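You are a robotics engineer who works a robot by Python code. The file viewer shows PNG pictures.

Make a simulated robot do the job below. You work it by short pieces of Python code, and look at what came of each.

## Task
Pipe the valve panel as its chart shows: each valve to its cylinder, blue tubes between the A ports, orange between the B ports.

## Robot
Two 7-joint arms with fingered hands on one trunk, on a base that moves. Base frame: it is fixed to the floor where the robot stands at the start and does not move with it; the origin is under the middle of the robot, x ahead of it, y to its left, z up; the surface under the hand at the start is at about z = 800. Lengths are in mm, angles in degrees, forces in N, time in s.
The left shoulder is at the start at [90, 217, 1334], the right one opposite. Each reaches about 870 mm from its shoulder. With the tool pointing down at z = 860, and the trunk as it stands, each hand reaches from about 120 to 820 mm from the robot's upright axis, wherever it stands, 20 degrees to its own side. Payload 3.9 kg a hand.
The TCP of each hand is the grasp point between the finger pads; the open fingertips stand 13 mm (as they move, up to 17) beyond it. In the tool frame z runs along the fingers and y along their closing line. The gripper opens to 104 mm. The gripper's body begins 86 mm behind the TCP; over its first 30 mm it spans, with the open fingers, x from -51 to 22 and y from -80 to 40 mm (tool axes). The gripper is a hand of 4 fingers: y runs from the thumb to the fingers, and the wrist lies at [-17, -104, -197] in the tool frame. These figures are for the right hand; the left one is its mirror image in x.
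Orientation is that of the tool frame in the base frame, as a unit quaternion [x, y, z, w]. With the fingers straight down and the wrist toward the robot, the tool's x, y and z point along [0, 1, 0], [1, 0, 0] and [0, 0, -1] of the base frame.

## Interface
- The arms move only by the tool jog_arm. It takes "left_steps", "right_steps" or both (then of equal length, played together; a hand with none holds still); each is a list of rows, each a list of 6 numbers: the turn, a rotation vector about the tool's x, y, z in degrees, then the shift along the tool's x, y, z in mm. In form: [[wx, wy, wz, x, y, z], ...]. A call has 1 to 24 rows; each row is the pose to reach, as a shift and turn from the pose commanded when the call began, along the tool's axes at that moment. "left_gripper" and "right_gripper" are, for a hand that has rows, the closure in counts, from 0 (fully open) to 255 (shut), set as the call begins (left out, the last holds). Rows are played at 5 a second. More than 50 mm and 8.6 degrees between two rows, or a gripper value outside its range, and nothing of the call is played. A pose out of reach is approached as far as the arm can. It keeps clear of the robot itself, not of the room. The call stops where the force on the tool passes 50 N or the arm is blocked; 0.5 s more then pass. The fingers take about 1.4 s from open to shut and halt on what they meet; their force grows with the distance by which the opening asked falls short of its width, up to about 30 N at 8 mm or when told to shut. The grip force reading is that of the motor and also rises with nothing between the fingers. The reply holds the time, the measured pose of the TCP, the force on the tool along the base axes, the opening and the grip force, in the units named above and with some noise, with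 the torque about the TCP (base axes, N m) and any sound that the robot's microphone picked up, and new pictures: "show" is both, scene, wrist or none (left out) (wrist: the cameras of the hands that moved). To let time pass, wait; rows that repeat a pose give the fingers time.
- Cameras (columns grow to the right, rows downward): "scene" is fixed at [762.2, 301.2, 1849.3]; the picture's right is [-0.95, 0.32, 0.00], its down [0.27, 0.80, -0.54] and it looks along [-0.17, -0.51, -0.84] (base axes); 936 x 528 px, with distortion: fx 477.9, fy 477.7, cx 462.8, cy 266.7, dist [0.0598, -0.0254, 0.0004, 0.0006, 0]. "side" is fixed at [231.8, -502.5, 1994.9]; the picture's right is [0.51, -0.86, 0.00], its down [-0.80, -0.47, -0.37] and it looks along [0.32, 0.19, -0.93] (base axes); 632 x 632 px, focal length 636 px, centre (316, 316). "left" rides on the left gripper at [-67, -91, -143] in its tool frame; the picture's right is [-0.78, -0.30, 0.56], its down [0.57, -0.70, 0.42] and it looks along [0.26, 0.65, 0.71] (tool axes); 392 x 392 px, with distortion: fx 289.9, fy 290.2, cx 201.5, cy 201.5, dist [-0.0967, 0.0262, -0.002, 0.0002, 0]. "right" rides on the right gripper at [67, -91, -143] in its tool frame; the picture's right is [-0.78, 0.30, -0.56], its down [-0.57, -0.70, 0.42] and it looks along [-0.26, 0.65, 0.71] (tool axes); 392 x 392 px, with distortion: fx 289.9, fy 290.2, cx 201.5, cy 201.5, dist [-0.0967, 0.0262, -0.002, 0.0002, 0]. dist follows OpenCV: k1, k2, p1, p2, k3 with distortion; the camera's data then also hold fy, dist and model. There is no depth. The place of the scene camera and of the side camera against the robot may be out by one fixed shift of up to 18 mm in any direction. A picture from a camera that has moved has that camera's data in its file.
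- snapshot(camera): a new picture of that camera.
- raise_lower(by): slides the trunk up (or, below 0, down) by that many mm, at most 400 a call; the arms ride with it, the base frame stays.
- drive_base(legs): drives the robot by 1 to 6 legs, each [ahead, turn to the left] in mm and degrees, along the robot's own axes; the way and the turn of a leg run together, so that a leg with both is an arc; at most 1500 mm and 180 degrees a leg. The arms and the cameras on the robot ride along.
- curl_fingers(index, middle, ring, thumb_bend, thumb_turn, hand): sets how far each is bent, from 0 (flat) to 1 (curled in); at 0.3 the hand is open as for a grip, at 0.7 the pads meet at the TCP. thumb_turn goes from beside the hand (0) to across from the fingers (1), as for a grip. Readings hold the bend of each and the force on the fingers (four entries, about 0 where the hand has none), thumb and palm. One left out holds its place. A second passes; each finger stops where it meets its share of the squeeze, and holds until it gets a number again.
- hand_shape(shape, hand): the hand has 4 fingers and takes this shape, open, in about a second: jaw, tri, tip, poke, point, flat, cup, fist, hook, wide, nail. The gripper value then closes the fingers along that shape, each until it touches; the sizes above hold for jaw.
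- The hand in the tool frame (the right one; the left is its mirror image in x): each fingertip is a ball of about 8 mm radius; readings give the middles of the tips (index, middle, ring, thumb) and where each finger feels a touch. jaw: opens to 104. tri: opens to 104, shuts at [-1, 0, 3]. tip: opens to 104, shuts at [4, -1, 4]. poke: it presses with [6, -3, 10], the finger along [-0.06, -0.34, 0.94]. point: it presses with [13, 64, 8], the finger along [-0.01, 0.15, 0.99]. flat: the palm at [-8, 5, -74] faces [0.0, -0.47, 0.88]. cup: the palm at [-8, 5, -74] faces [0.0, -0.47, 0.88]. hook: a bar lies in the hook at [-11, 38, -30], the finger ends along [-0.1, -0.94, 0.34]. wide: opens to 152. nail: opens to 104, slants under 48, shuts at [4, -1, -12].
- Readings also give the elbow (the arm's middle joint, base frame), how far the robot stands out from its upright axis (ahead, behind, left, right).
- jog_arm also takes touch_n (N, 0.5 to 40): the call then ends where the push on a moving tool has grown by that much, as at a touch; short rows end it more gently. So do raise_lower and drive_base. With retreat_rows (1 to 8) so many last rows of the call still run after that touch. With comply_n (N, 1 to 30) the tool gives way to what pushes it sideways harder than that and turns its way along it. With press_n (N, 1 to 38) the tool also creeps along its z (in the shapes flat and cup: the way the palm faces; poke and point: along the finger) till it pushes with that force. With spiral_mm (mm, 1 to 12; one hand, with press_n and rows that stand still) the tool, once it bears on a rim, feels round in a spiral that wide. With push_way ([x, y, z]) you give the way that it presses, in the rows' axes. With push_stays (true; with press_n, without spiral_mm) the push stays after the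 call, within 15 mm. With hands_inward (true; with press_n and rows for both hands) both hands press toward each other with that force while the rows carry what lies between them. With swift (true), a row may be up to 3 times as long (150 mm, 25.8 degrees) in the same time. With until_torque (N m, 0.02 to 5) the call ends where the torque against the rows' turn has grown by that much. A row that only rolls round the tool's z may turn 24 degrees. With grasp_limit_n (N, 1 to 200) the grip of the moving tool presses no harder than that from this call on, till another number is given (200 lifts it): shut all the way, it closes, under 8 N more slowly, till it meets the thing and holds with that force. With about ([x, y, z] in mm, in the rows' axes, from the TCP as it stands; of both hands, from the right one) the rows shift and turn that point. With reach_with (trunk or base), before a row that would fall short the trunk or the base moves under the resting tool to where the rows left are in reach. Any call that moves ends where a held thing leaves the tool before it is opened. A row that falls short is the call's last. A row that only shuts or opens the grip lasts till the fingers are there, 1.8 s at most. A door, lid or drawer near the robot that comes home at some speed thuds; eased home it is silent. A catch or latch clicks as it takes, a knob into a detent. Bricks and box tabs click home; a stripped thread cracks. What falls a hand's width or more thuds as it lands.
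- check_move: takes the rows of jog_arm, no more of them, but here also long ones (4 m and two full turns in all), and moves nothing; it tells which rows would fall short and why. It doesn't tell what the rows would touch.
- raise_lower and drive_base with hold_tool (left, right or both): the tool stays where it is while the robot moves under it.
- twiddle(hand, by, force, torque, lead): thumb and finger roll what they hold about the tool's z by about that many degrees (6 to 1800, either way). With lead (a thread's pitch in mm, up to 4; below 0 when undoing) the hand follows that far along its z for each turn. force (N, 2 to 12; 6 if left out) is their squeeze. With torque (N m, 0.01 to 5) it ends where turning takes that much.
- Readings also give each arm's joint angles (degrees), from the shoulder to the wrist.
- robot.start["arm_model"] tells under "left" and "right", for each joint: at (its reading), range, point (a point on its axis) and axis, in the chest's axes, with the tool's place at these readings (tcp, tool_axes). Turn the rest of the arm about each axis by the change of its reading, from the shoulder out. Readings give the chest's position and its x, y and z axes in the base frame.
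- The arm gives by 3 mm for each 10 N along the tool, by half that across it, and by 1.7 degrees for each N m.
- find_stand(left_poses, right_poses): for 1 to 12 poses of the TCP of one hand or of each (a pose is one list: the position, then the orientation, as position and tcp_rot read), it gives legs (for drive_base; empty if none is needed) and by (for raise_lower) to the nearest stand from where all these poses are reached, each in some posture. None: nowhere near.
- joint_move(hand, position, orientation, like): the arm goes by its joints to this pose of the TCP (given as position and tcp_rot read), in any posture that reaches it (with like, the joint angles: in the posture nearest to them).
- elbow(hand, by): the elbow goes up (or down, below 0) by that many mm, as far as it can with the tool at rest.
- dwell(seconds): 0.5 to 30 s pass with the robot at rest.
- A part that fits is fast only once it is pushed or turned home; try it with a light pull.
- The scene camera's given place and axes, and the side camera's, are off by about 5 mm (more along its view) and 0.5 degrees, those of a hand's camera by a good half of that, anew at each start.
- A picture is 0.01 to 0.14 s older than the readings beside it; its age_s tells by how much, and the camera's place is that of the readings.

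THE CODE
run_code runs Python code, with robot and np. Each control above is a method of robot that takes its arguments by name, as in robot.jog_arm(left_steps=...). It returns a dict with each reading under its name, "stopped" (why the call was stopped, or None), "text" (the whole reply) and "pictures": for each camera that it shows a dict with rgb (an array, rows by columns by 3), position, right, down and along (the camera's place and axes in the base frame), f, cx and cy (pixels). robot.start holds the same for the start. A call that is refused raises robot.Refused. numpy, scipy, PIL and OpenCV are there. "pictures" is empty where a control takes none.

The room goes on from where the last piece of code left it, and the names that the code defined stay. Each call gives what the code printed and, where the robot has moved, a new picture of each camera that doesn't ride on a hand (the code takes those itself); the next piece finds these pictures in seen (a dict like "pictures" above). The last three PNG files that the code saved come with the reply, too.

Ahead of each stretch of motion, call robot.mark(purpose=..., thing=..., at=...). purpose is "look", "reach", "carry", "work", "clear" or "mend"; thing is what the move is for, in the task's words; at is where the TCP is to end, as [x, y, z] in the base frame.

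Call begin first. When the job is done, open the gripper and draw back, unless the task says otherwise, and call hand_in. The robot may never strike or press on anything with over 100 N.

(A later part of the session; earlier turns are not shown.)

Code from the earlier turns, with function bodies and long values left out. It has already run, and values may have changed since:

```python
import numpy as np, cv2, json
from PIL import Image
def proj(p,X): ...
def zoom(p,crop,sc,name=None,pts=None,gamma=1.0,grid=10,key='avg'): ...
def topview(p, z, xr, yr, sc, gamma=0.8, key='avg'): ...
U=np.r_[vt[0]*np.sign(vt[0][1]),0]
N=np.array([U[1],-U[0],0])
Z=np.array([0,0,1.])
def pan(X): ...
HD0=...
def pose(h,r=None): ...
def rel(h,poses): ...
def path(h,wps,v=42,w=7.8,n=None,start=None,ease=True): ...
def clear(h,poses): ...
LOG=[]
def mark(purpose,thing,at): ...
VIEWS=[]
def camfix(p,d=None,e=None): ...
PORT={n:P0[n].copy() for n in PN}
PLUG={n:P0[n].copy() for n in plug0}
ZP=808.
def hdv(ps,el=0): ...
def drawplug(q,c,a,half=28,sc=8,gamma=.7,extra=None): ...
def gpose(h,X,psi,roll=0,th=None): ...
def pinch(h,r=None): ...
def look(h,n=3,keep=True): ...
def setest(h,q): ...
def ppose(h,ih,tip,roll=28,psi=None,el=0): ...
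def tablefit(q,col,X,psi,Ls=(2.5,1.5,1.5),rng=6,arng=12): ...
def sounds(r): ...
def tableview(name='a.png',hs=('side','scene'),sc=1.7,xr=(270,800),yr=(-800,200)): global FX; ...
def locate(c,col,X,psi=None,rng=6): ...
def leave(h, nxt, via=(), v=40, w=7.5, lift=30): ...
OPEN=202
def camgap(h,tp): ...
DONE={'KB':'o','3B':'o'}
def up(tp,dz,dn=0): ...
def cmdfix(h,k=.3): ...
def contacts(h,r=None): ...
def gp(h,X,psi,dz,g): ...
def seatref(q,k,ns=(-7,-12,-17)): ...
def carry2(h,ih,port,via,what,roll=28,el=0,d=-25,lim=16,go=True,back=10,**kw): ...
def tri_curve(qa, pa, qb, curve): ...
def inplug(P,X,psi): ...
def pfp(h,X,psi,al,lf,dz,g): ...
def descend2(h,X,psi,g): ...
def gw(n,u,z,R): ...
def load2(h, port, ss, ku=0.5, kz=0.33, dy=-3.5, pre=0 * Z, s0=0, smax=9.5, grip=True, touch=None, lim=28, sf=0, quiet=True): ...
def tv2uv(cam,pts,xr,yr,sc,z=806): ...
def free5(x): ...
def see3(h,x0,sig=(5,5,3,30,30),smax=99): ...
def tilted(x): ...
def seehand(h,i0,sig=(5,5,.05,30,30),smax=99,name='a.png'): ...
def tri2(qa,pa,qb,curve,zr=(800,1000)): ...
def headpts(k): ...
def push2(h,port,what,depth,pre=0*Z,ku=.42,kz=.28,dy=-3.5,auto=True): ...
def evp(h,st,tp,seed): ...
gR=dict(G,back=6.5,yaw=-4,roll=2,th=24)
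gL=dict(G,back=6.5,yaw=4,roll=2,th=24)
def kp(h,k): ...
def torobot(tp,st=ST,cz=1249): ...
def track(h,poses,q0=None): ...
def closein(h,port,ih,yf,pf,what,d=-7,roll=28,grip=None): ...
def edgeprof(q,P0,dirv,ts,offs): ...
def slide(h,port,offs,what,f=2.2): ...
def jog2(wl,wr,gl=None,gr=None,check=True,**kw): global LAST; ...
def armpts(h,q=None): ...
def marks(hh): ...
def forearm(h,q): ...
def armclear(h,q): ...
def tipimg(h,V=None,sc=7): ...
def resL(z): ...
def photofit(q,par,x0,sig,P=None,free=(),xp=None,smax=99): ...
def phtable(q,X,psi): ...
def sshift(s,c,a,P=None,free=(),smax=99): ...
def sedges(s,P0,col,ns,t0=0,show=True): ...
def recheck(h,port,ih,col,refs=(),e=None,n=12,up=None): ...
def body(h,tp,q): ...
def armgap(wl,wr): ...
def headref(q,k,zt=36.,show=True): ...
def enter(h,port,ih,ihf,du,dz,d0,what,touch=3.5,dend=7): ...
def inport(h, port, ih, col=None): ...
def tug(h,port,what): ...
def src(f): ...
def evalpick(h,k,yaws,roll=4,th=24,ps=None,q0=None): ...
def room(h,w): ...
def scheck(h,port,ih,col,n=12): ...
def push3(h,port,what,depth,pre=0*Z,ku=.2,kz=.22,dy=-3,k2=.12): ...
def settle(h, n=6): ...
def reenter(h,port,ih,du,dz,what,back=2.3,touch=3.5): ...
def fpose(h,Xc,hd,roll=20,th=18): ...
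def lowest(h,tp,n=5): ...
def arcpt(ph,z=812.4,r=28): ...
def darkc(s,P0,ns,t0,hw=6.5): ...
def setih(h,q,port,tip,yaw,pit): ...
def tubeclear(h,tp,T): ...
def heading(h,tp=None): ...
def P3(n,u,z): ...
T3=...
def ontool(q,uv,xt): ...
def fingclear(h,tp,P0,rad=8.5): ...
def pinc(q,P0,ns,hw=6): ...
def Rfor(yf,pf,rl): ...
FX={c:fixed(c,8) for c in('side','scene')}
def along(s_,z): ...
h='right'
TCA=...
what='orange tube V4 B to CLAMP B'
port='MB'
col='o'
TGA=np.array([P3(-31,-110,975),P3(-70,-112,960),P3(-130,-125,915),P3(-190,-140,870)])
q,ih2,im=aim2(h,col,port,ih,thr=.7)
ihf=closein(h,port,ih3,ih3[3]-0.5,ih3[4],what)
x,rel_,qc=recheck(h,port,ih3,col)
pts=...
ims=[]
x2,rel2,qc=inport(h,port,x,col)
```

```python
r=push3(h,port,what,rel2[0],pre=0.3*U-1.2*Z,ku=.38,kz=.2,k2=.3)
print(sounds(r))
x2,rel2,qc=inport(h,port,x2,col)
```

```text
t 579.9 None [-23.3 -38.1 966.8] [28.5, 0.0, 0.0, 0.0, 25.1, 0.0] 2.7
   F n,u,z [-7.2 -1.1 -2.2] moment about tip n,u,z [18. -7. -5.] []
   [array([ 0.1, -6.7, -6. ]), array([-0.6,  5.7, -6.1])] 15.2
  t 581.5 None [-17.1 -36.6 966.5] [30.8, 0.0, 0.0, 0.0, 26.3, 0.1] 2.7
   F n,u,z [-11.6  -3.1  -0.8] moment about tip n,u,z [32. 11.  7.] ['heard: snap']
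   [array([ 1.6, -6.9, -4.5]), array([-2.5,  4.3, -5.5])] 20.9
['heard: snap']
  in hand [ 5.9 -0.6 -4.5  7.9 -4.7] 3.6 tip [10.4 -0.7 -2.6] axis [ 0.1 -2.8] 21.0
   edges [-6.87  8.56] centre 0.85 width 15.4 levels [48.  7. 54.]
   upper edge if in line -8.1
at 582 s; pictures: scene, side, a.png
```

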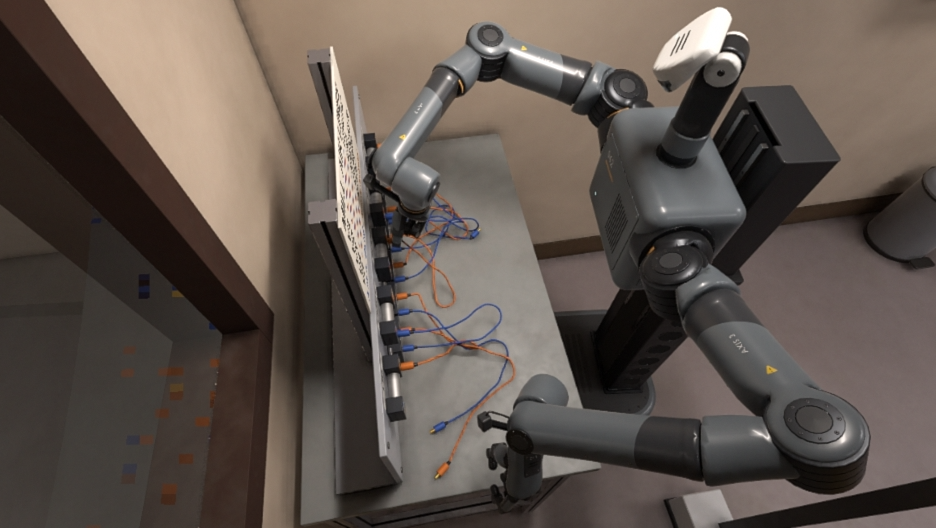

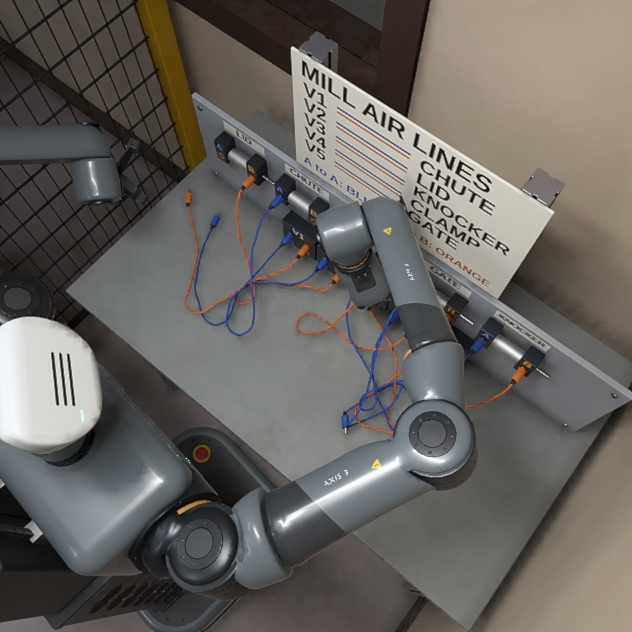

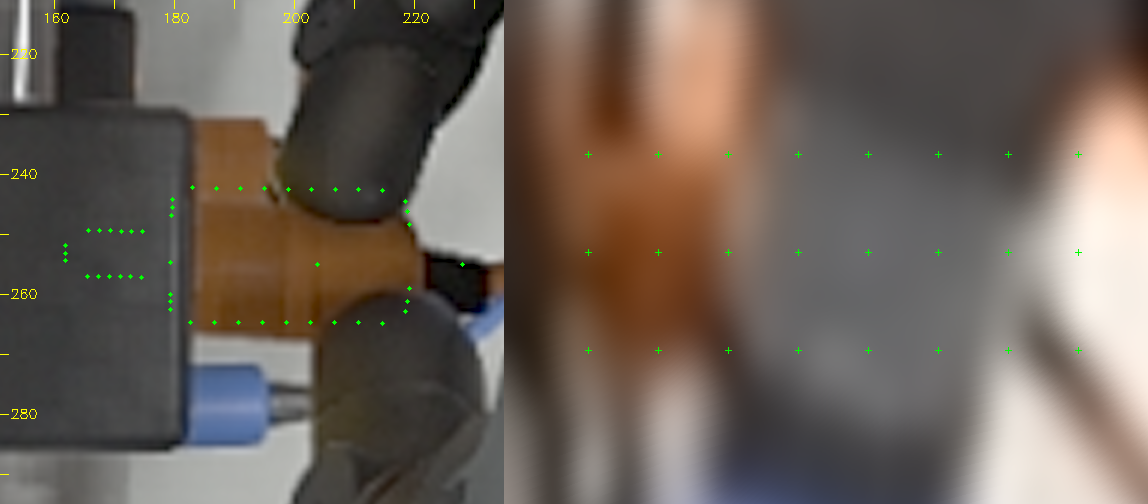

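```python
F=tug(h,port,'the plug in CLAMP B')
if F[0]>2: DONE['MB']='o'
tableview('a.png',sc=3.0,xr=(420,720),yr=(-600,-270))
X,psi=locate('side','b',np.array([483,-406,ZP]),-150,rng=10)
X2,psi2=locate('scene','b',X,psi,rng=6)
vs=[v for v in VIEWS[-14:]]
for i,v in enumerate(vs): print(i-14,v['hand'],v['tcp'][0].round(),proj(camfix(v),X)[0].round())
```

```text
pull [ 4.5 -1.5  0.8] [] [array([ 1. , -6.2, -4.1]), array([-0.6,  6.1, -5.5])]
  plug [ 479.88 -407.81 -148.36] pan [-221. -147.] [37]
  plug [ 479.4  -406.89 -144.05] pan [-222. -146.] [33]
-14 right [ 734. -122.  845.] [ 365. -156.]
-13 right [ 611. -261.  820.] [290. 117.]
-12 right [ 650. -272.  804.] [330. 117.]
-11 right [ 664. -278.  795.] [345. 112.]
-10 right [ 663. -279.  795.] [345. 113.]
-9 right [ 663. -278.  795.] [345. 113.]
-8 right [ 580. -293.  798.] [282. 122.]
-7 right [ 592. -295.  798.] [305. 129.]
-6 right [ 598. -301.  797.] [232.  94.]
-5 right [ 595. -302.  795.] [231.  94.]
-4 right [689. -94. 960.] [307.  17.]
-3 right [ 442. -315.  808.] [139. 143.]
-2 right [ 441. -315.  796.] [129. 137.]
-1 right [ 649. -324.  962.] [309. 175.]
at 582 s; pictures: scene, side, a.png
```

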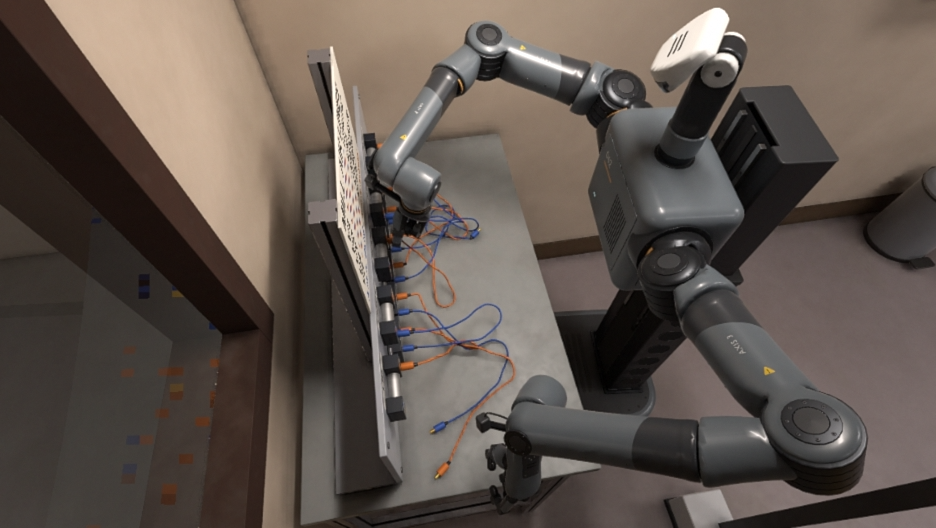

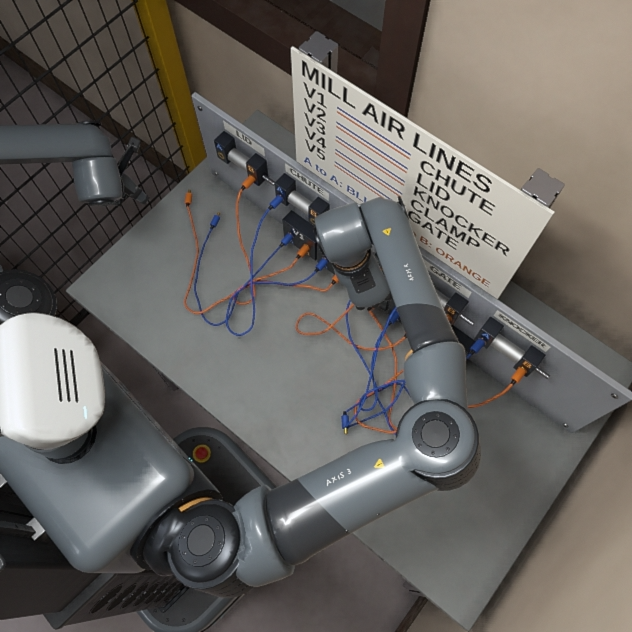

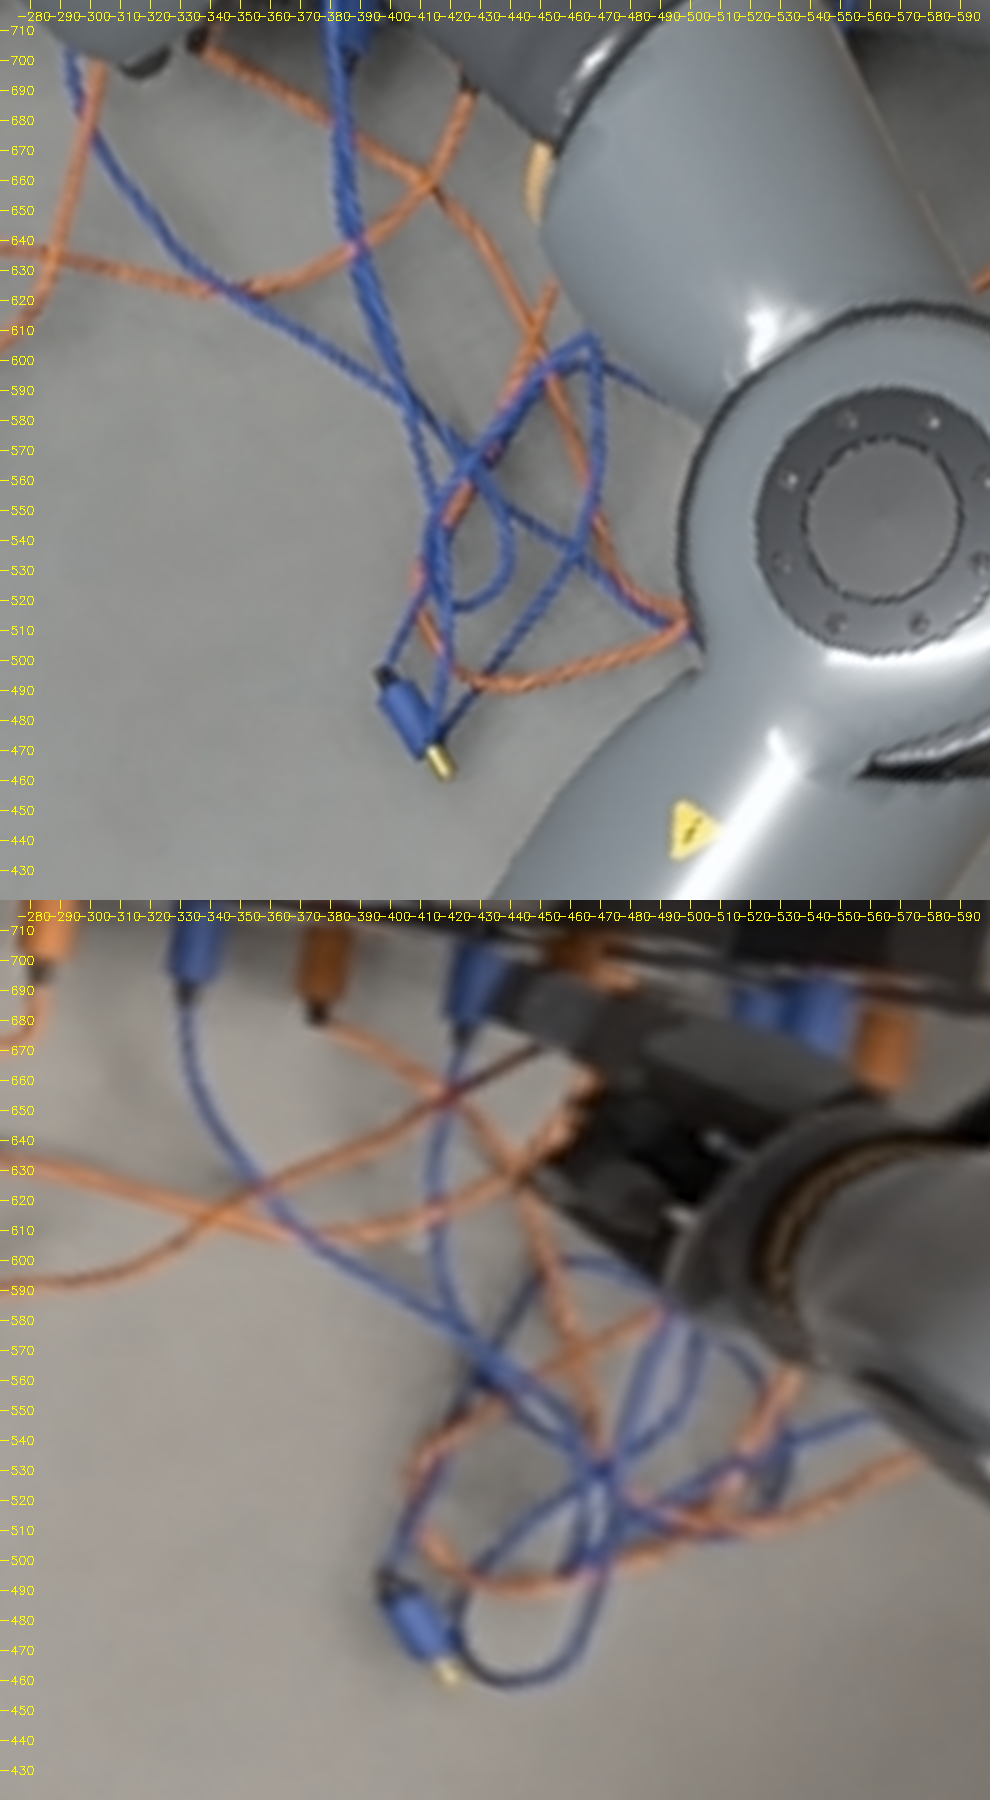

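```python
PLUG['B4a']=X.copy(); HD0['B4a']=psi
a=zoom(camfix(VIEWS[-3]),(0,0,190,170),5,gamma=.6)
b=zoom(camfix(VIEWS[-7]),(120,0,350,170),5,gamma=.6)
Image.fromarray(np.hstack([a,b])).save('a.png')
a=zoom(camfix(VIEWS[-6]),(50,0,270,150),5,gamma=.6)
b=zoom(camfix(VIEWS[-1]),(160,20,340,170),5,gamma=.6)
Image.fromarray(np.hstack([a,b])).save('b.png')
```

```text
at 582 s; pictures: b.png
```

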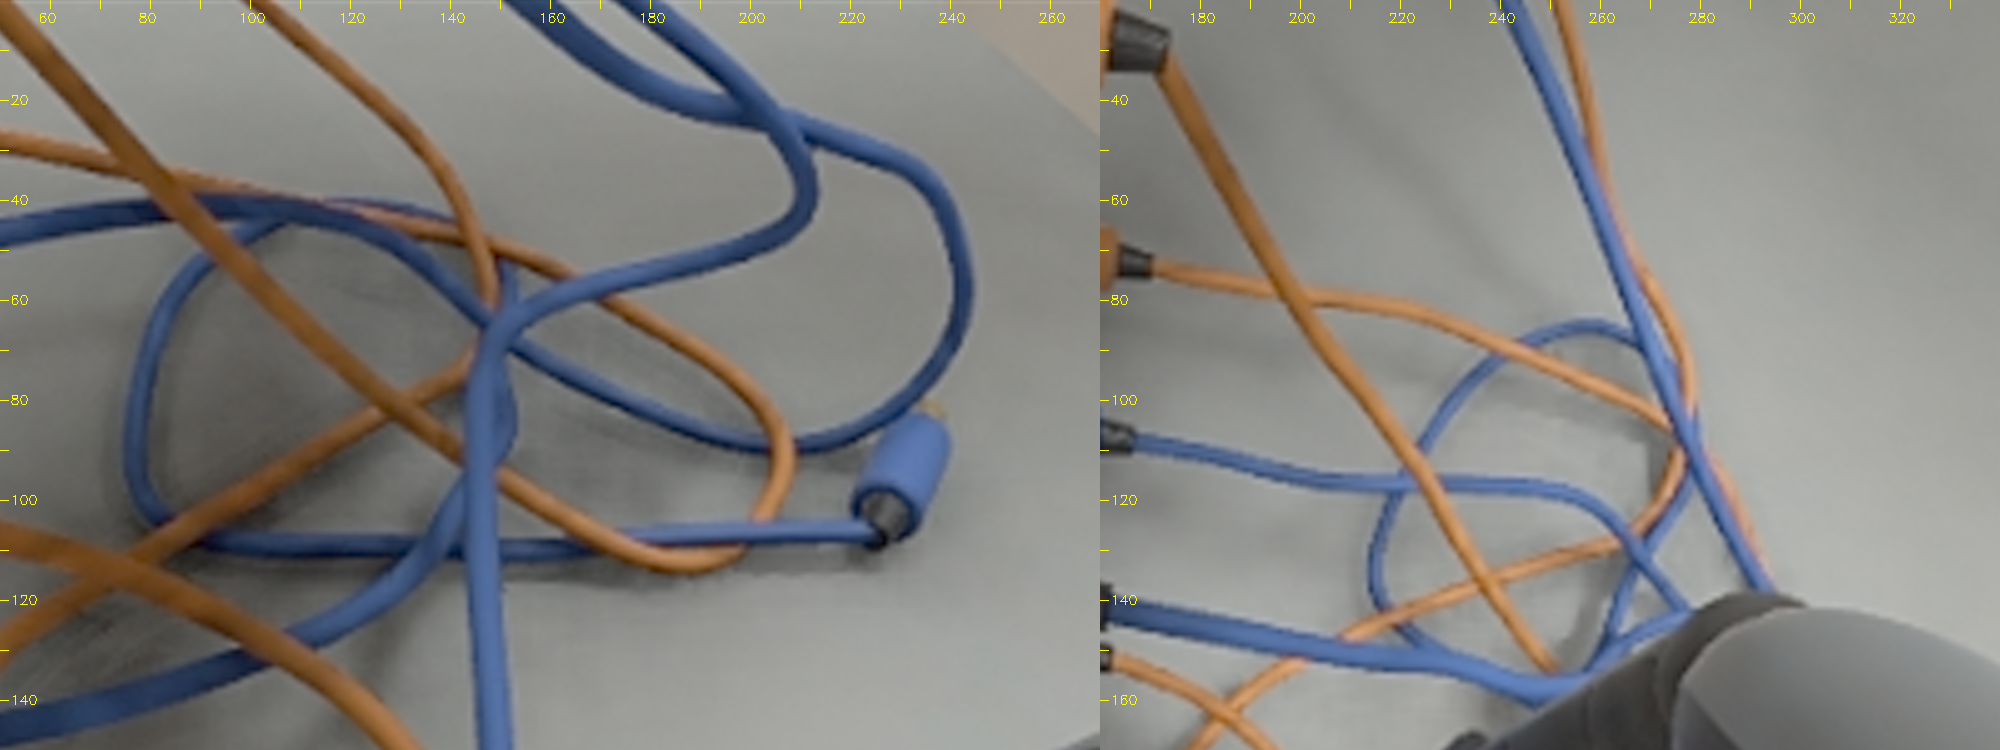

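```python
v1,v2,v3=camfix(VIEWS[-3]),camfix(VIEWS[-6]),camfix(VIEWS[-7])
Image.fromarray(np.hstack([topview(v,804,(440,570),(-500,-370),5,gamma=.6) for v in (v1,v2,FX['side'])])).save('c.png')
Image.fromarray(zoom(v1,(0,0,190,170),6,gamma=.6)).save('d.png')
```

```text
at 582 s; pictures: c.png, d.png
```

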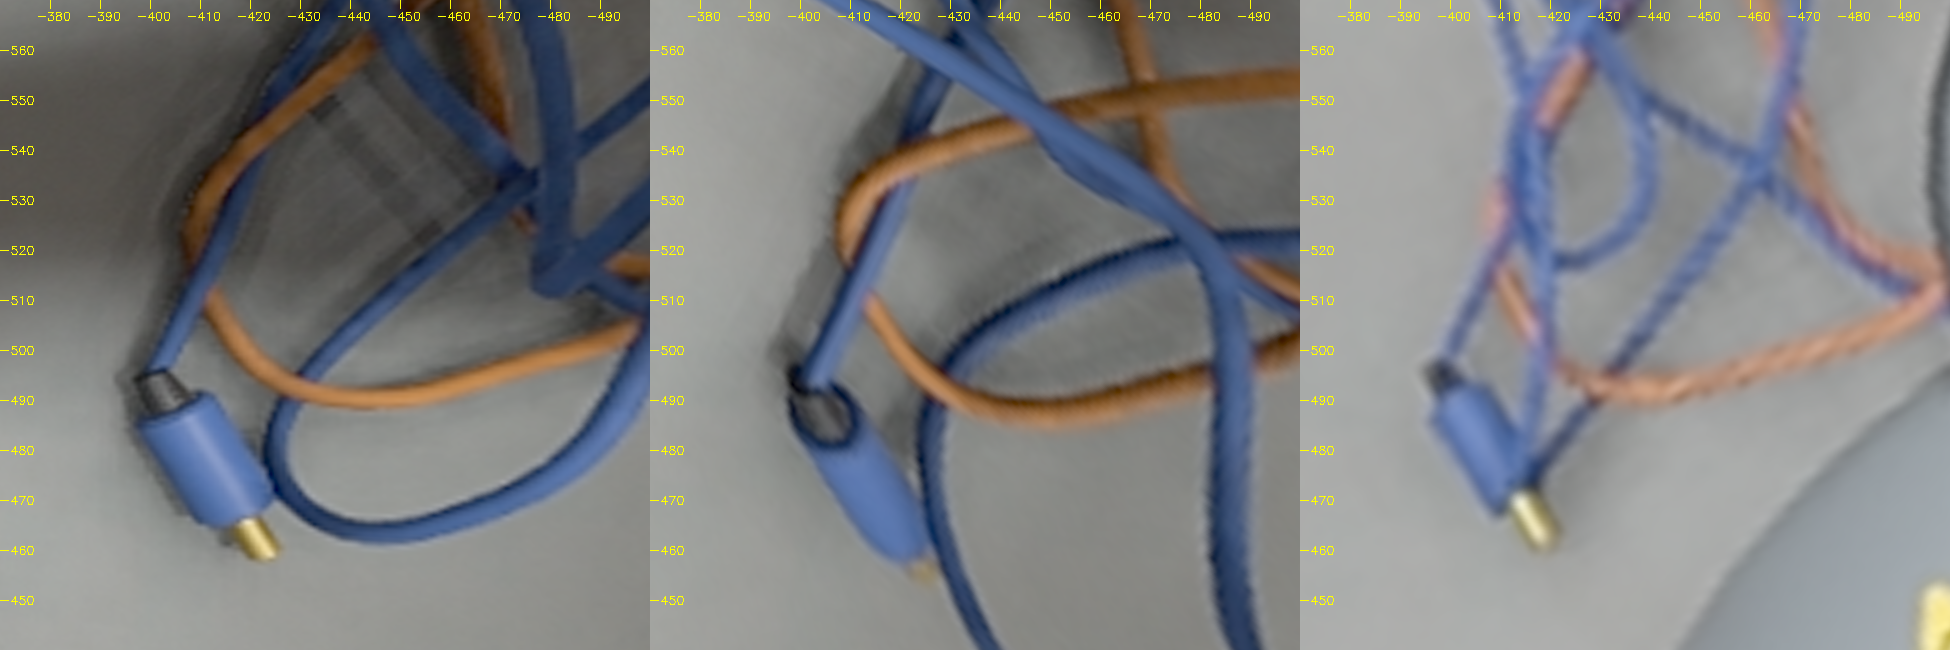

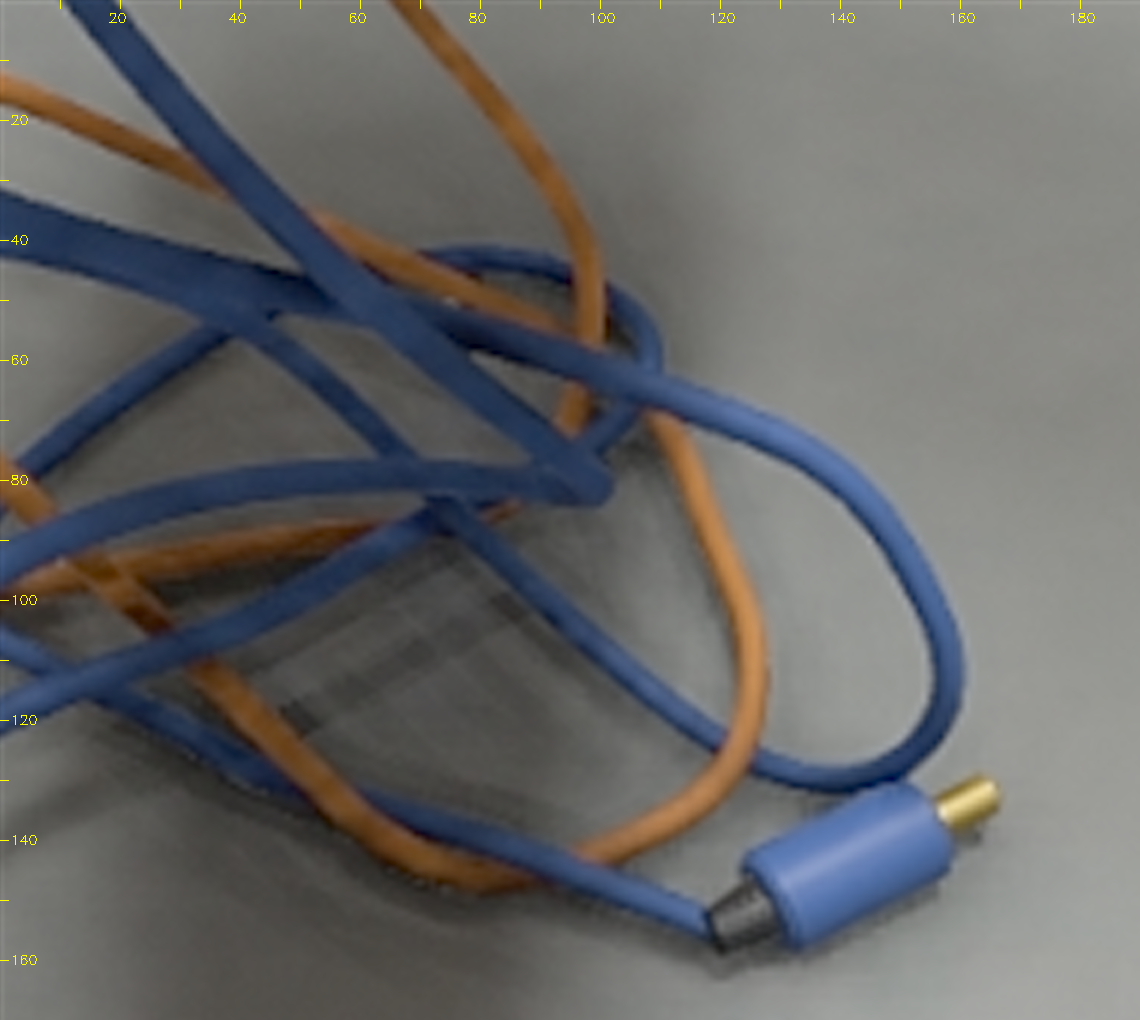

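```python
X,psi=PLUG['B4a'],HD0['B4a']
def sweep(h,hd0,hd1,tg,via):
    p,R=pose(h); n=len(via)
    vs=[gpose(h,np.array(x,float),hd,roll,24) for x,hd,roll in via]
    return path(h,vs+[up(tg,40),tg])
tgL=gp('left',X,psi,0,dict(gL,yaw=0,back=4))
wl=sweep('left',-15,-148,tgL,[((600,80,980),-45,5),((520,-120,1000),-90,3),((460,-300,930),-135,2)])
T=track('left',wl); print(len(wl)); print(np.round(T[:,:5])); print(T[-1,5:].round())
tgR=gp('right',X,psi+360,0,dict(gR,yaw=0,back=4))
wr=sweep('right',0,0,tgR,[(P3(-120,-40,1020),20,15),((480,-330,980),100,3),((450,-380,930),180,2)])
T=track('right',wr); print(len(wr)); print(np.round(T[:,:5])); print(T[-1,5:].round())
```

```text
22
[[-485.  535. 1275.   13.    0.]
 [-505.  531. 1282.    7.    0.]
 [-521.  526. 1286.    2.    0.]
 [-533.  522. 1289.    2.   41.]
 [-543.  518. 1291.    2.   81.]
 [-554.  513. 1295.    2.  120.]
 [-562.  508. 1298.    2.  156.]
 [-562.  507. 1301.    2.  186.]
 [-544.  513. 1302.    2.  199.]
 [-487.  528. 1293.    2.  181.]
 [-406.  535. 1259.    2.  143.]
 [-346.  524. 1219.    2.  115.]
 [-302.  503. 1184.    2.   90.]
 [-269.  477. 1156.    2.   61.]
 [-247.  450. 1134.    2.   25.]
 [-232.  427. 1118.    4.    0.]
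 [-220.  401. 1105.   11.    0.]
 [-209.  371. 1092.   20.    0.]
 [-202.  343. 1081.   29.    0.]
 [-201.  321. 1069.   36.    0.]
 [-206.  319. 1056.   34.    0.]
 [-209.  317. 1048.   32.    0.]]
[  60.   31.  -77.  102. -132.   48. -114.]
33
[[-267. -305. 1245.   29.    0.]
 [-275. -314. 1256.   28.    0.]
 [-283. -322. 1265.   27.    0.]
 [-291. -329. 1273.   27.    0.]
 [-299. -336. 1279.   27.    0.]
 [-307. -344. 1283.   26.    0.]
 [-321. -358. 1284.   21.    0.]
 [-336. -372. 1284.   16.    0.]
 [-352. -386. 1282.   12.    0.]
 [-370. -400. 1280.    8.    0.]
 [-389. -412. 1277.    5.    0.]
 [-409. -422. 1273.    2.    0.]
 [-430. -431. 1270.    2.   12.]
 [-449. -437. 1267.    2.   21.]
 [-465. -442. 1264.    2.   23.]
 [-476. -445. 1261.    2.   16.]
 [-483. -446. 1258.    2.    0.]
 [-487. -448. 1255.    4.    0.]
 [-487. -449. 1251.    7.    0.]
 [-484. -450. 1245.    2.   12.]
 [-479. -452. 1232.    2.   32.]
 [-471. -455. 1212.    2.   46.]
 [-464. -457. 1179.    2.   56.]
 [-457. -453. 1125.    2.   61.]
 [-449. -436. 1063.    2.   66.]
 [-439. -411. 1018.    2.   74.]
 [-427. -390.  994.    2.   85.]
 [-413. -374.  983.    2.   97.]
 [-395. -361.  981.    2.  112.]
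 [-375. -349.  984.    2.  128.]
 [-358. -338.  989.    2.  144.]
 [-353. -334.  990.    2.  151.]
 [-351. -334.  992.    2.  154.]]
[  38.   38.  -45.   76.  -93.  104. -170.]
at 582 s; pictures: none, as the robot has not moved
```

```python
print(T[:,5:].round()[[0,-1]])
print([ (j['range']) for j in robot.start['arm_model']['left']['joints']] if 'joints' in robot.start['arm_model']['left'] else robot.start['arm_model']['left'])
T=track('left',wl); print(T[:,5:].round())
ihL=np.array([5.,-2.5,-1,-6,0])
pe=ppose('left',ihL,PORT['MA']+10.7*N,28); p35=ppose('left',ihL,PORT['MA']-35*N,28)
T2=track('left',path('left',[pe]),None); print(T2[-1].round(),armclear('left',T2[-1,5:]),camgap('left',pe),clear('left',[pe]),fingclear('left',pe,PORT['CB']),fingclear('left',pe,PORT['MB']))
```

```text
[[  96.   48.  -87.   92.  -91.   86.   -5.]
 [  38.   38.  -45.   76.  -93.  104. -170.]]
{'at': [93.85, 48.44, -65.44, 107.66, 68.67, -90.07, 78.25], 'range': [[-66.0, 170.0], [-23.0, 147.0], [-147.0, 147.0], [2.0, 144.0], [-164.0, 164.0], [-115.0, 115.0], [-172.0, 172.0]], 'point': [[69.8, 153.7, 0.1], [90.3, 216.7, 21.0], [164.3, 258.3, 39.1], [350.2, 329.1, 87.1], [396.2, 228.0, 108.3], [482.1, 13.8, 173.4], [515.2, 13.8, 129.5]], 'axis': [[0.0, -0.9554, -0.2954], [-0.0672, -0.2947, 0.9532], [-0.853, -0.4786, -0.2082], [0.2763, -0.0757, -0.9581], [-0.1632, 0.9787, -0.1244], [-0.7817, -0.2052, -0.5889], [-0.6017, 0.0, 0.7987]], 'slides': [False, False, False, False, False, False, False], 'tcp': [586.5, -3.0, -23.2], 'tool_axes': [[-0.0012, 1.0, -0.0009], [1.0, 0.0012, -0.0002], [-0.0002, -0.0009, -1.0]]}
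[[  66.  123.  -87.  131. -115.   63.  -37.]
 [  68.  127.  -84.  137. -114.   64.  -42.]
 [  69.  131.  -82.  142. -113.   64.  -48.]
 [  71.  133.  -79.  142. -112.   64.  -53.]
 [  71.  135.  -76.  142. -110.   62.  -57.]
 [  71.  138.  -73.  142. -107.   59.  -62.]
 [  71.  139.  -69.  142. -104.   56.  -66.]
 [  71.  140.  -64.  142. -100.   54.  -70.]
 [  69.  136.  -59.  142.  -98.   53.  -71.]
 [  66.  124.  -51.  142. -100.   57.  -69.]
 [  62.  106.  -46.  142. -106.   66.  -67.]
 [  60.   92.  -46.  142. -112.   72.  -68.]
 [  60.   80.  -49.  142. -118.   75.  -71.]
 [  60.   71.  -54.  142. -123.   76.  -76.]
 [  61.   63.  -58.  142. -127.   74.  -81.]
 [  61.   57.  -62.  140. -129.   71.  -87.]
 [  62.   51.  -65.  133. -130.   66.  -94.]
 [  63.   44.  -68.  124. -130.   63.  -99.]
 [  64.   38.  -70.  115. -130.   59. -104.]
 [  64.   33.  -73.  106. -128.   53. -112.]
 [  61.   32.  -76.  103. -130.   50. -113.]
 [  60.   31.  -77.  102. -132.   48. -114.]]
[-187.  341. 1197.   19.    0.   86.   45.  -75.   88.  -98.   96.    5.] (25, 'chart') ('cam n max', np.float64(24.1), 'z', np.float64(1145.0), np.float64(1176.0), 'u', np.float64(43.0)) ('table', (np.float64(156.3), 0, 1), 'panel', (np.float64(3.3), 0, 5)) (11.0, 12.0) (77.3, 82.3)
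at 582 s; pictures: none, as the robot has not moved
```

```python
print(pan(pinch('left')).round(), pan(pose('left')[0]+pose('left')[1]@np.array([17,-104,-197])).round())
TLB=np.array([pan(t[:3])[0] for t in T3]); print(TLB.round())
def tryL(via):
    wl=sweep('left',0,0,tgL,via); T=track('left',wl)
    print(len(wl),'margin',T[:,3].round().astype(int).tolist(),'err',T[:,4].max().round(),'\n arm',[armclear('left',t[5:])[0] for t in T],'\n hand',[int(clear('left',[x])[3][0]) for x in wl],'\n LB',[int(tubeclear('left',x,T3)[0][1]) for x in wl],'\n CA',[int(tubeclear('left',x,TCA)[0][1]) for x in wl])
    return wl
wl=tryL([(P3(-110,380,960),-10,5),(P3(-105,200,1010),-10,8),(P3(-135,20,1000),-50,5),(P3(-210,-100,930),-120,2)])
```

```text
[[-139.  464.  899.]] [[-221.  399. 1083.]]
[[ -31.  259.  974.]
 [ -43.  256.  971.]
 [ -57.  246.  959.]
 [ -74.  230.  942.]
 [ -96.  206.  916.]
 [-112.  183.  887.]
 [-128.  165.  869.]]
27 margin [16, 15, 16, 16, 13, 8, 5, 3, 4, 4, 5, 7, 10, 13, 16, 20, 21, 20, 20, 20, 21, 24, 28, 33, 38, 38, 36] err 0.0 
 arm [144, 144, 149, 152, 134, 126, 124, 131, 145, 160, 172, 173, 175, 178, 181, 184, 186, 187, 188, 187, 184, 180, 174, 159, 126, 109, 106] 
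 hand [130, 112, 101, 97, 95, 95, 96, 96, 97, 100, 102, 106, 109, 112, 117, 122, 128, 134, 141, 147, 152, 156, 153, 149, 144, 143, 143] 
 LB [166, 130, 94, 68, 58, 55, 57, 68, 85, 109, 134, 152, 162, 169, 176, 182, 189, 196, 203, 209, 215, 224, 233, 230, 210, 191, 183] 
 CA [222, 187, 151, 118, 90, 72, 59, 55, 55, 69, 90, 106, 115, 121, 127, 131, 135, 139, 144, 151, 158, 164, 169, 163, 146, 123, 112]
at 582 s; pictures: none, as the robot has not moved
```

```python
sd=FX['side']
def ap(pts): return proj(sd,np.array([[x,y,804.] for x,y in pts]))
B5u=tri2(v1,[(150,126),(157,118),(159,108),(155,96),(148,86),(135,75),(120,68),(100,62),(80,57),(60,52),(30,44),(5,37)],sd,ap([(472,-414),(480,-416),(500,-419),(530,-417),(560,-412),(590,-404),(640,-388)]))
B5l=tri2(v1,[(75,87),(90,100),(105,113),(122,125),(135,130),(147,128)],sd,ap([(537,-462),(515,-447),(500,-435),(485,-424),(474,-415)]),zr=(802,850))
KAl=tri2(v1,[(2,93),(20,86),(40,81),(60,78),(80,79),(98,81)],sd,ap([(600,-385),(585,-405),(565,-425),(548,-437),(530,-439),(520,-432),(517,-420)]))
KAu=tri2(v1,[(92,74),(80,64),(65,51),(50,38),(30,17)],sd,ap([(517,-420),(525,-413),(545,-414),(560,-422),(575,-434),(595,-450),(608,-467)]))
O5l=tri2(v1,[(110,70),(118,88),(125,105),(125,120),(118,132),(105,140),(90,145),(75,145),(62,138),(48,123),(33,108),(15,90)],sd,ap([(512,-495),(500,-470),(492,-445),(493,-430),(502,-416),(515,-409),(530,-409),(545,-418),(565,-430),(595,-443),(625,-453)]),zr=(802,900))
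for n_,T_ in (('B5u',B5u),('B5l',B5l),('KAl',KAl),('KAu',KAu),('O5',O5l)): print(n_); print(T_.round(1))
```

```text
B5u
[[ 471.8 -415.6  819.     0.1]
 [ 467.  -415.6  827.5    0.1]
 [ 465.9 -416.5  836.5    0. ]
 [ 469.  -418.4  845.5    0. ]
 [ 473.7 -419.8  852.5    0.1]
 [ 482.  -421.9  859.     0.1]
 [ 491.  -422.3  863.5    0.2]
 [ 502.4 -421.9  867.5    0.1]
 [ 513.3 -421.1  871.     0.2]
 [ 523.5 -420.1  874.5    0.2]
 [ 537.4 -417.6  880.5    0.1]
 [ 547.5 -414.6  886.     0.2]]
B5l
[[ 529.4 -459.   815.5    0.1]
 [ 517.9 -450.1  810.5    0.1]
 [ 506.4 -440.6  806.     0. ]
 [ 493.  -429.9  804.     0. ]
 [ 482.9 -423.   806.     0.1]
 [ 473.8 -417.6  814.5    0.1]]
KAl
[[ 563.9 -416.7  847.     0.1]
 [ 555.4 -425.4  845.     0.1]
 [ 544.9 -433.4  842.5    0.2]
 [ 533.1 -439.2  840.5    0.1]
 [ 520.  -439.9  839.5    0.1]
 [ 505.6 -424.1  851.5    0.1]]
KAu
[[ 507.8 -419.6  860.5    0. ]
 [ 513.5 -418.1  868.5    0.2]
 [ 520.4 -419.   876.     0.2]
 [ 527.3 -421.4  882.     0. ]
 [ 536.4 -427.6  889.5    0.1]]
O5
[[ 502.9 -481.6  815.     0.1]
 [ 492.9 -418.1  851.5    0.1]
 [ 490.3 -443.8  812.     0. ]
 [ 490.4 -430.5  809.     0.7]
 [ 496.2 -424.3  802.     0.4]
 [ 505.7 -414.2  804.5    0.1]
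 [ 516.4 -409.   805.     0.1]
 [ 527.2 -409.1  805.     0.1]
 [ 536.4 -413.7  807.5    0. ]
 [ 544.9 -420.5  816.     0.1]
 [ 554.1 -427.7  823.5    0.1]
 [ 564.3 -435.1  833.     0.1]]
at 582 s; pictures: none, as the robot has not moved
```

```python
X,psi=PLUG['B4a'],HD0['B4a']
g=dict(gL,yaw=2,back=4.5,roll=2)
tgL=gp('left',X,psi,20,g); sdir=hdv(psi-90)
print(sdir, tgL[0].round())
via=[(P3(-100,385,960),-10,5),(P3(-88,200,1012),-10,8),(P3(-130,25,1005),-55,5),(P3(-235,-55,905),-128,2)]
vs=[gpose('left',np.array(x,float),hd,roll,24) for x,hd,roll in via]
wl=path('left',vs+[(tgL[0]+48*sdir+10*Z,tgL[1])],v=46,w=8)
T=track('left',wl); print(len(wl),T[:,3].round().astype(int).tolist())
TMB=np.array([P3(-31,-40,975),P3(-70,-36,950),P3(-110,-15,890),P3(-135,20,830),P3(-130,60,806)])
print('LB',[int(tubeclear('left',x,T3)[0][1]) for x in wl],'\nCA',[int(tubeclear('left',x,TCA)[0][1]) for x in wl],'\nMB',[int(tubeclear('left',x,TMB)[0][1]) for x in wl],'\nB5',[int(tubeclear('left',x,B5u)[0][1]) for x in wl],'\nGA',[int(tubeclear('left',x,TGA)[0][1]) for x in wl])
park=gpose('right',P3(-270,-330,1000),10,10,24)
wr=leave('right',[park],via=[gpose('right',P3(-130,-90,1030),-10,22,24)],v=42)
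print(len(wr)); armgap(wl,wr); print(armgap([tgL],[park]))
print([int(tubeclear('right',x,TGA)[0][1]) for x in wr])
```

```text
[-0.52450862  0.85140514  0.        ] [ 484. -406.  815.]
25 [17, 17, 18, 17, 11, 7, 4, 4, 5, 6, 8, 10, 12, 16, 19, 16, 14, 12, 11, 11, 12, 14, 19, 25, 29]
LB [163, 124, 85, 57, 46, 46, 54, 69, 92, 116, 137, 150, 158, 162, 163, 163, 163, 164, 167, 171, 173, 181, 192, 195, 191] 
CA [221, 184, 145, 108, 78, 62, 51, 45, 54, 73, 94, 106, 113, 115, 116, 114, 112, 109, 107, 106, 111, 115, 121, 121, 119] 
MB [358, 338, 314, 291, 271, 240, 200, 168, 139, 118, 103, 94, 89, 84, 81, 78, 76, 76, 78, 78, 77, 76, 72, 74, 80] 
B5 [508, 476, 442, 418, 395, 368, 330, 296, 263, 233, 209, 191, 181, 174, 166, 158, 150, 137, 125, 112, 97, 84, 59, 32, 19] 
GA [470, 431, 391, 363, 336, 310, 268, 234, 202, 175, 154, 144, 139, 136, 132, 125, 119, 113, 104, 94, 83, 68, 44, 17, 10]
15
arm gap [312, 260, 210, 174, 130, 94, 69, 69, 76, 87, 104, 128, 161, 186, 193, 192, 191, 190, 193, 197, 202, 207, 210, 211, 206]
  left room (108, 'chart') margin 4.0 err 0.0 | right room (34, 'chart') margin 2.0 err 68.8
arm gap [171]
  left room (115, 'MB') margin 36.0 err 0.0 | right room (85, 'wall') margin 2.0 err 56.7
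171
[12, 13, 17, 26, 34, 54, 76, 96, 117, 138, 156, 175, 196, 213, 222]
at 582 s; pictures: none, as the robot has not moved
```

```python
tg0=gp('left',X,psi,0,g)
for (n_,u_,z_),hd,ro in [((-180,-330,1020),-15,20),((-200,-380,980),-20,15),((-230,-400,930),-10,10),((-260,-400,900),0,5),((-150,-300,1040),-15,25),((-260,-380,900),30,5)]:
    park=gpose('right',P3(n_,u_,z_),hd,ro,24)
    wr=leave('right',[park],via=[gpose('right',P3(-120,-110,1030),-12,24,24)],v=42)
    print((n_,u_,z_),hd,len(wr)); armgap(wl+[tgL,tg0],wr)
```

```text
(-180, -330, 1020) -15 14
arm gap [312, 260, 210, 174, 135, 105, 86, 88, 94, 104, 120, 145, 165, 169, 165, 167, 172, 182, 193, 204, 215, 225, 224, 215, 213, 191, 205]
  left room (108, 'chart') margin 4.0 err 0.0 | right room (34, 'chart') margin 14.0 err 0.0
(-200, -380, 980) -20 15
arm gap [312, 260, 210, 174, 136, 108, 91, 91, 95, 103, 117, 139, 168, 182, 190, 189, 192, 198, 206, 214, 222, 228, 231, 233, 231, 203, 213]
  left room (108, 'chart') margin 4.0 err 0.0 | right room (34, 'chart') margin 11.0 err 0.0
(-230, -400, 930) -10 16
arm gap [312, 260, 210, 174, 136, 109, 91, 91, 93, 100, 112, 132, 163, 190, 206, 214, 212, 213, 216, 219, 221, 223, 219, 216, 214, 185, 195]
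  left room (108, 'chart') margin 4.0 err 0.0 | right room (34, 'chart') margin 6.0 err 0.0
(-260, -400, 900) 0 17
arm gap [312, 260, 210, 174, 137, 108, 89, 86, 86, 91, 101, 118, 146, 181, 204, 221, 228, 225, 223, 221, 220, 218, 211, 203, 200, 175, 182]
  left room (108, 'chart') margin 4.0 err 0.0 | right room (34, 'chart') margin 2.0 err 22.7
(-150, -300, 1040) -15 13
arm gap [312, 260, 210, 174, 134, 104, 86, 93, 104, 120, 141, 163, 163, 157, 156, 161, 171, 183, 196, 210, 224, 225, 216, 214, 213, 188, 192]
  left room (108, 'chart') margin 4.0 err 0.0 | right room (34, 'chart') margin 19.0 err 0.0
(-260, -380, 900) 30 17
arm gap [312, 260, 210, 174, 136, 107, 86, 87, 92, 102, 117, 140, 167, 188, 213, 235, 245, 244, 244, 246, 247, 246, 240, 229, 218, 197, 206]
  left room (108, 'chart') margin 4.0 err 0.0 | right room (34, 'chart') margin 2.0 err 46.2
at 582 s; pictures: none, as the robot has not moved
```

```python
wl=path('left',vs+[(tgL[0]+48*sdir+10*Z,tgL[1])],v=47,w=8.2,n=24)
park=gpose('right',P3(-185,-335,1015),-15,20,24)
wr=leave('right',[park],via=[gpose('right',P3(-120,-110,1030),-12,24,24)],v=42)
st=np.array(rel('left',wl)); print(np.linalg.norm(np.diff(st[:,3:],axis=0),axis=1).max())
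cmdfix('right')
mark('reach','blue tube of V4 A: free plug (left hand; the right lets go and draws back)',wl[-1][0])
r=jog2(wl,wr,gl=OPEN,gr=OPEN)
if r:
    h='left'
    V=look(h,3); q=camfix(V); q['tp']=V['tcp']; setest(h,q)
    X,psi=tablefit(q,'b',X,psi,rng=5,arng=8)
    Image.fromarray(np.hstack([drawplug(q,X,hdv(psi),half=45,sc=8,gamma=.55),cv2.resize(q['rgb'],(720,720))])).save('a.png')
```

```text
47.53682154919489
check every row is in reach ('table', (np.float64(28.5), 23, 0), 'panel', (np.float64(79.2), 6, 0)) ('table', (np.float64(160.3), 0, 1), 'panel', (np.float64(3.5), 0, 5))
t=587.6 stop=None left pos=[ 452.9 -366.5  825.3] pan=[-254.2 -110.6  825.3] F=[0.3, -0.9, -0.5] T=[0.0, 0.0, 0.03] w=22.7 gf=0.0 ff=[0.1, 0.1, 0.1, 0.0, 0.0, 0.0]
   tips [-9.1, 18.1, -12.8] [0.4, -20.4, -14.5] q [88.6, 35.7, -98.3, 115.4, -133.4, 40.1, -80.3] chest z 1157.8
   extra {"left joints allow a turn about the tool's z of": [150.0, -310.0], "right joints allow a turn about the tool's z of": [240.0, -90.0]}
t=587.6 stop=None right pos=[ 485.3 -593.9 1002.1] pan=[-187.6 -330.4 1002.1] F=[-0.7, 0.0, 0.0] T=[0.01, 0.0, -0.01] w=22.2 gf=0.0 ff=[0.1, 0.0, 0.1, 0.0, 0.0, 0.1]
   tips [8.7, 18.6, -11.0] [-0.6, -20.4, -12.9] q [90.0, 114.0, -87.7, 128.0, -95.8, 82.9, -34.2] chest z 1157.8
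   extra {"left joints allow a turn about the tool's z of": [150.0, -310.0], "right joints allow a turn about the tool's z of": [240.0, -90.0]}
  plug [ 479.35 -409.12 -146.91] pan [-222. -149.] [29]
at 588 s; pictures: scene, side, a.png
```

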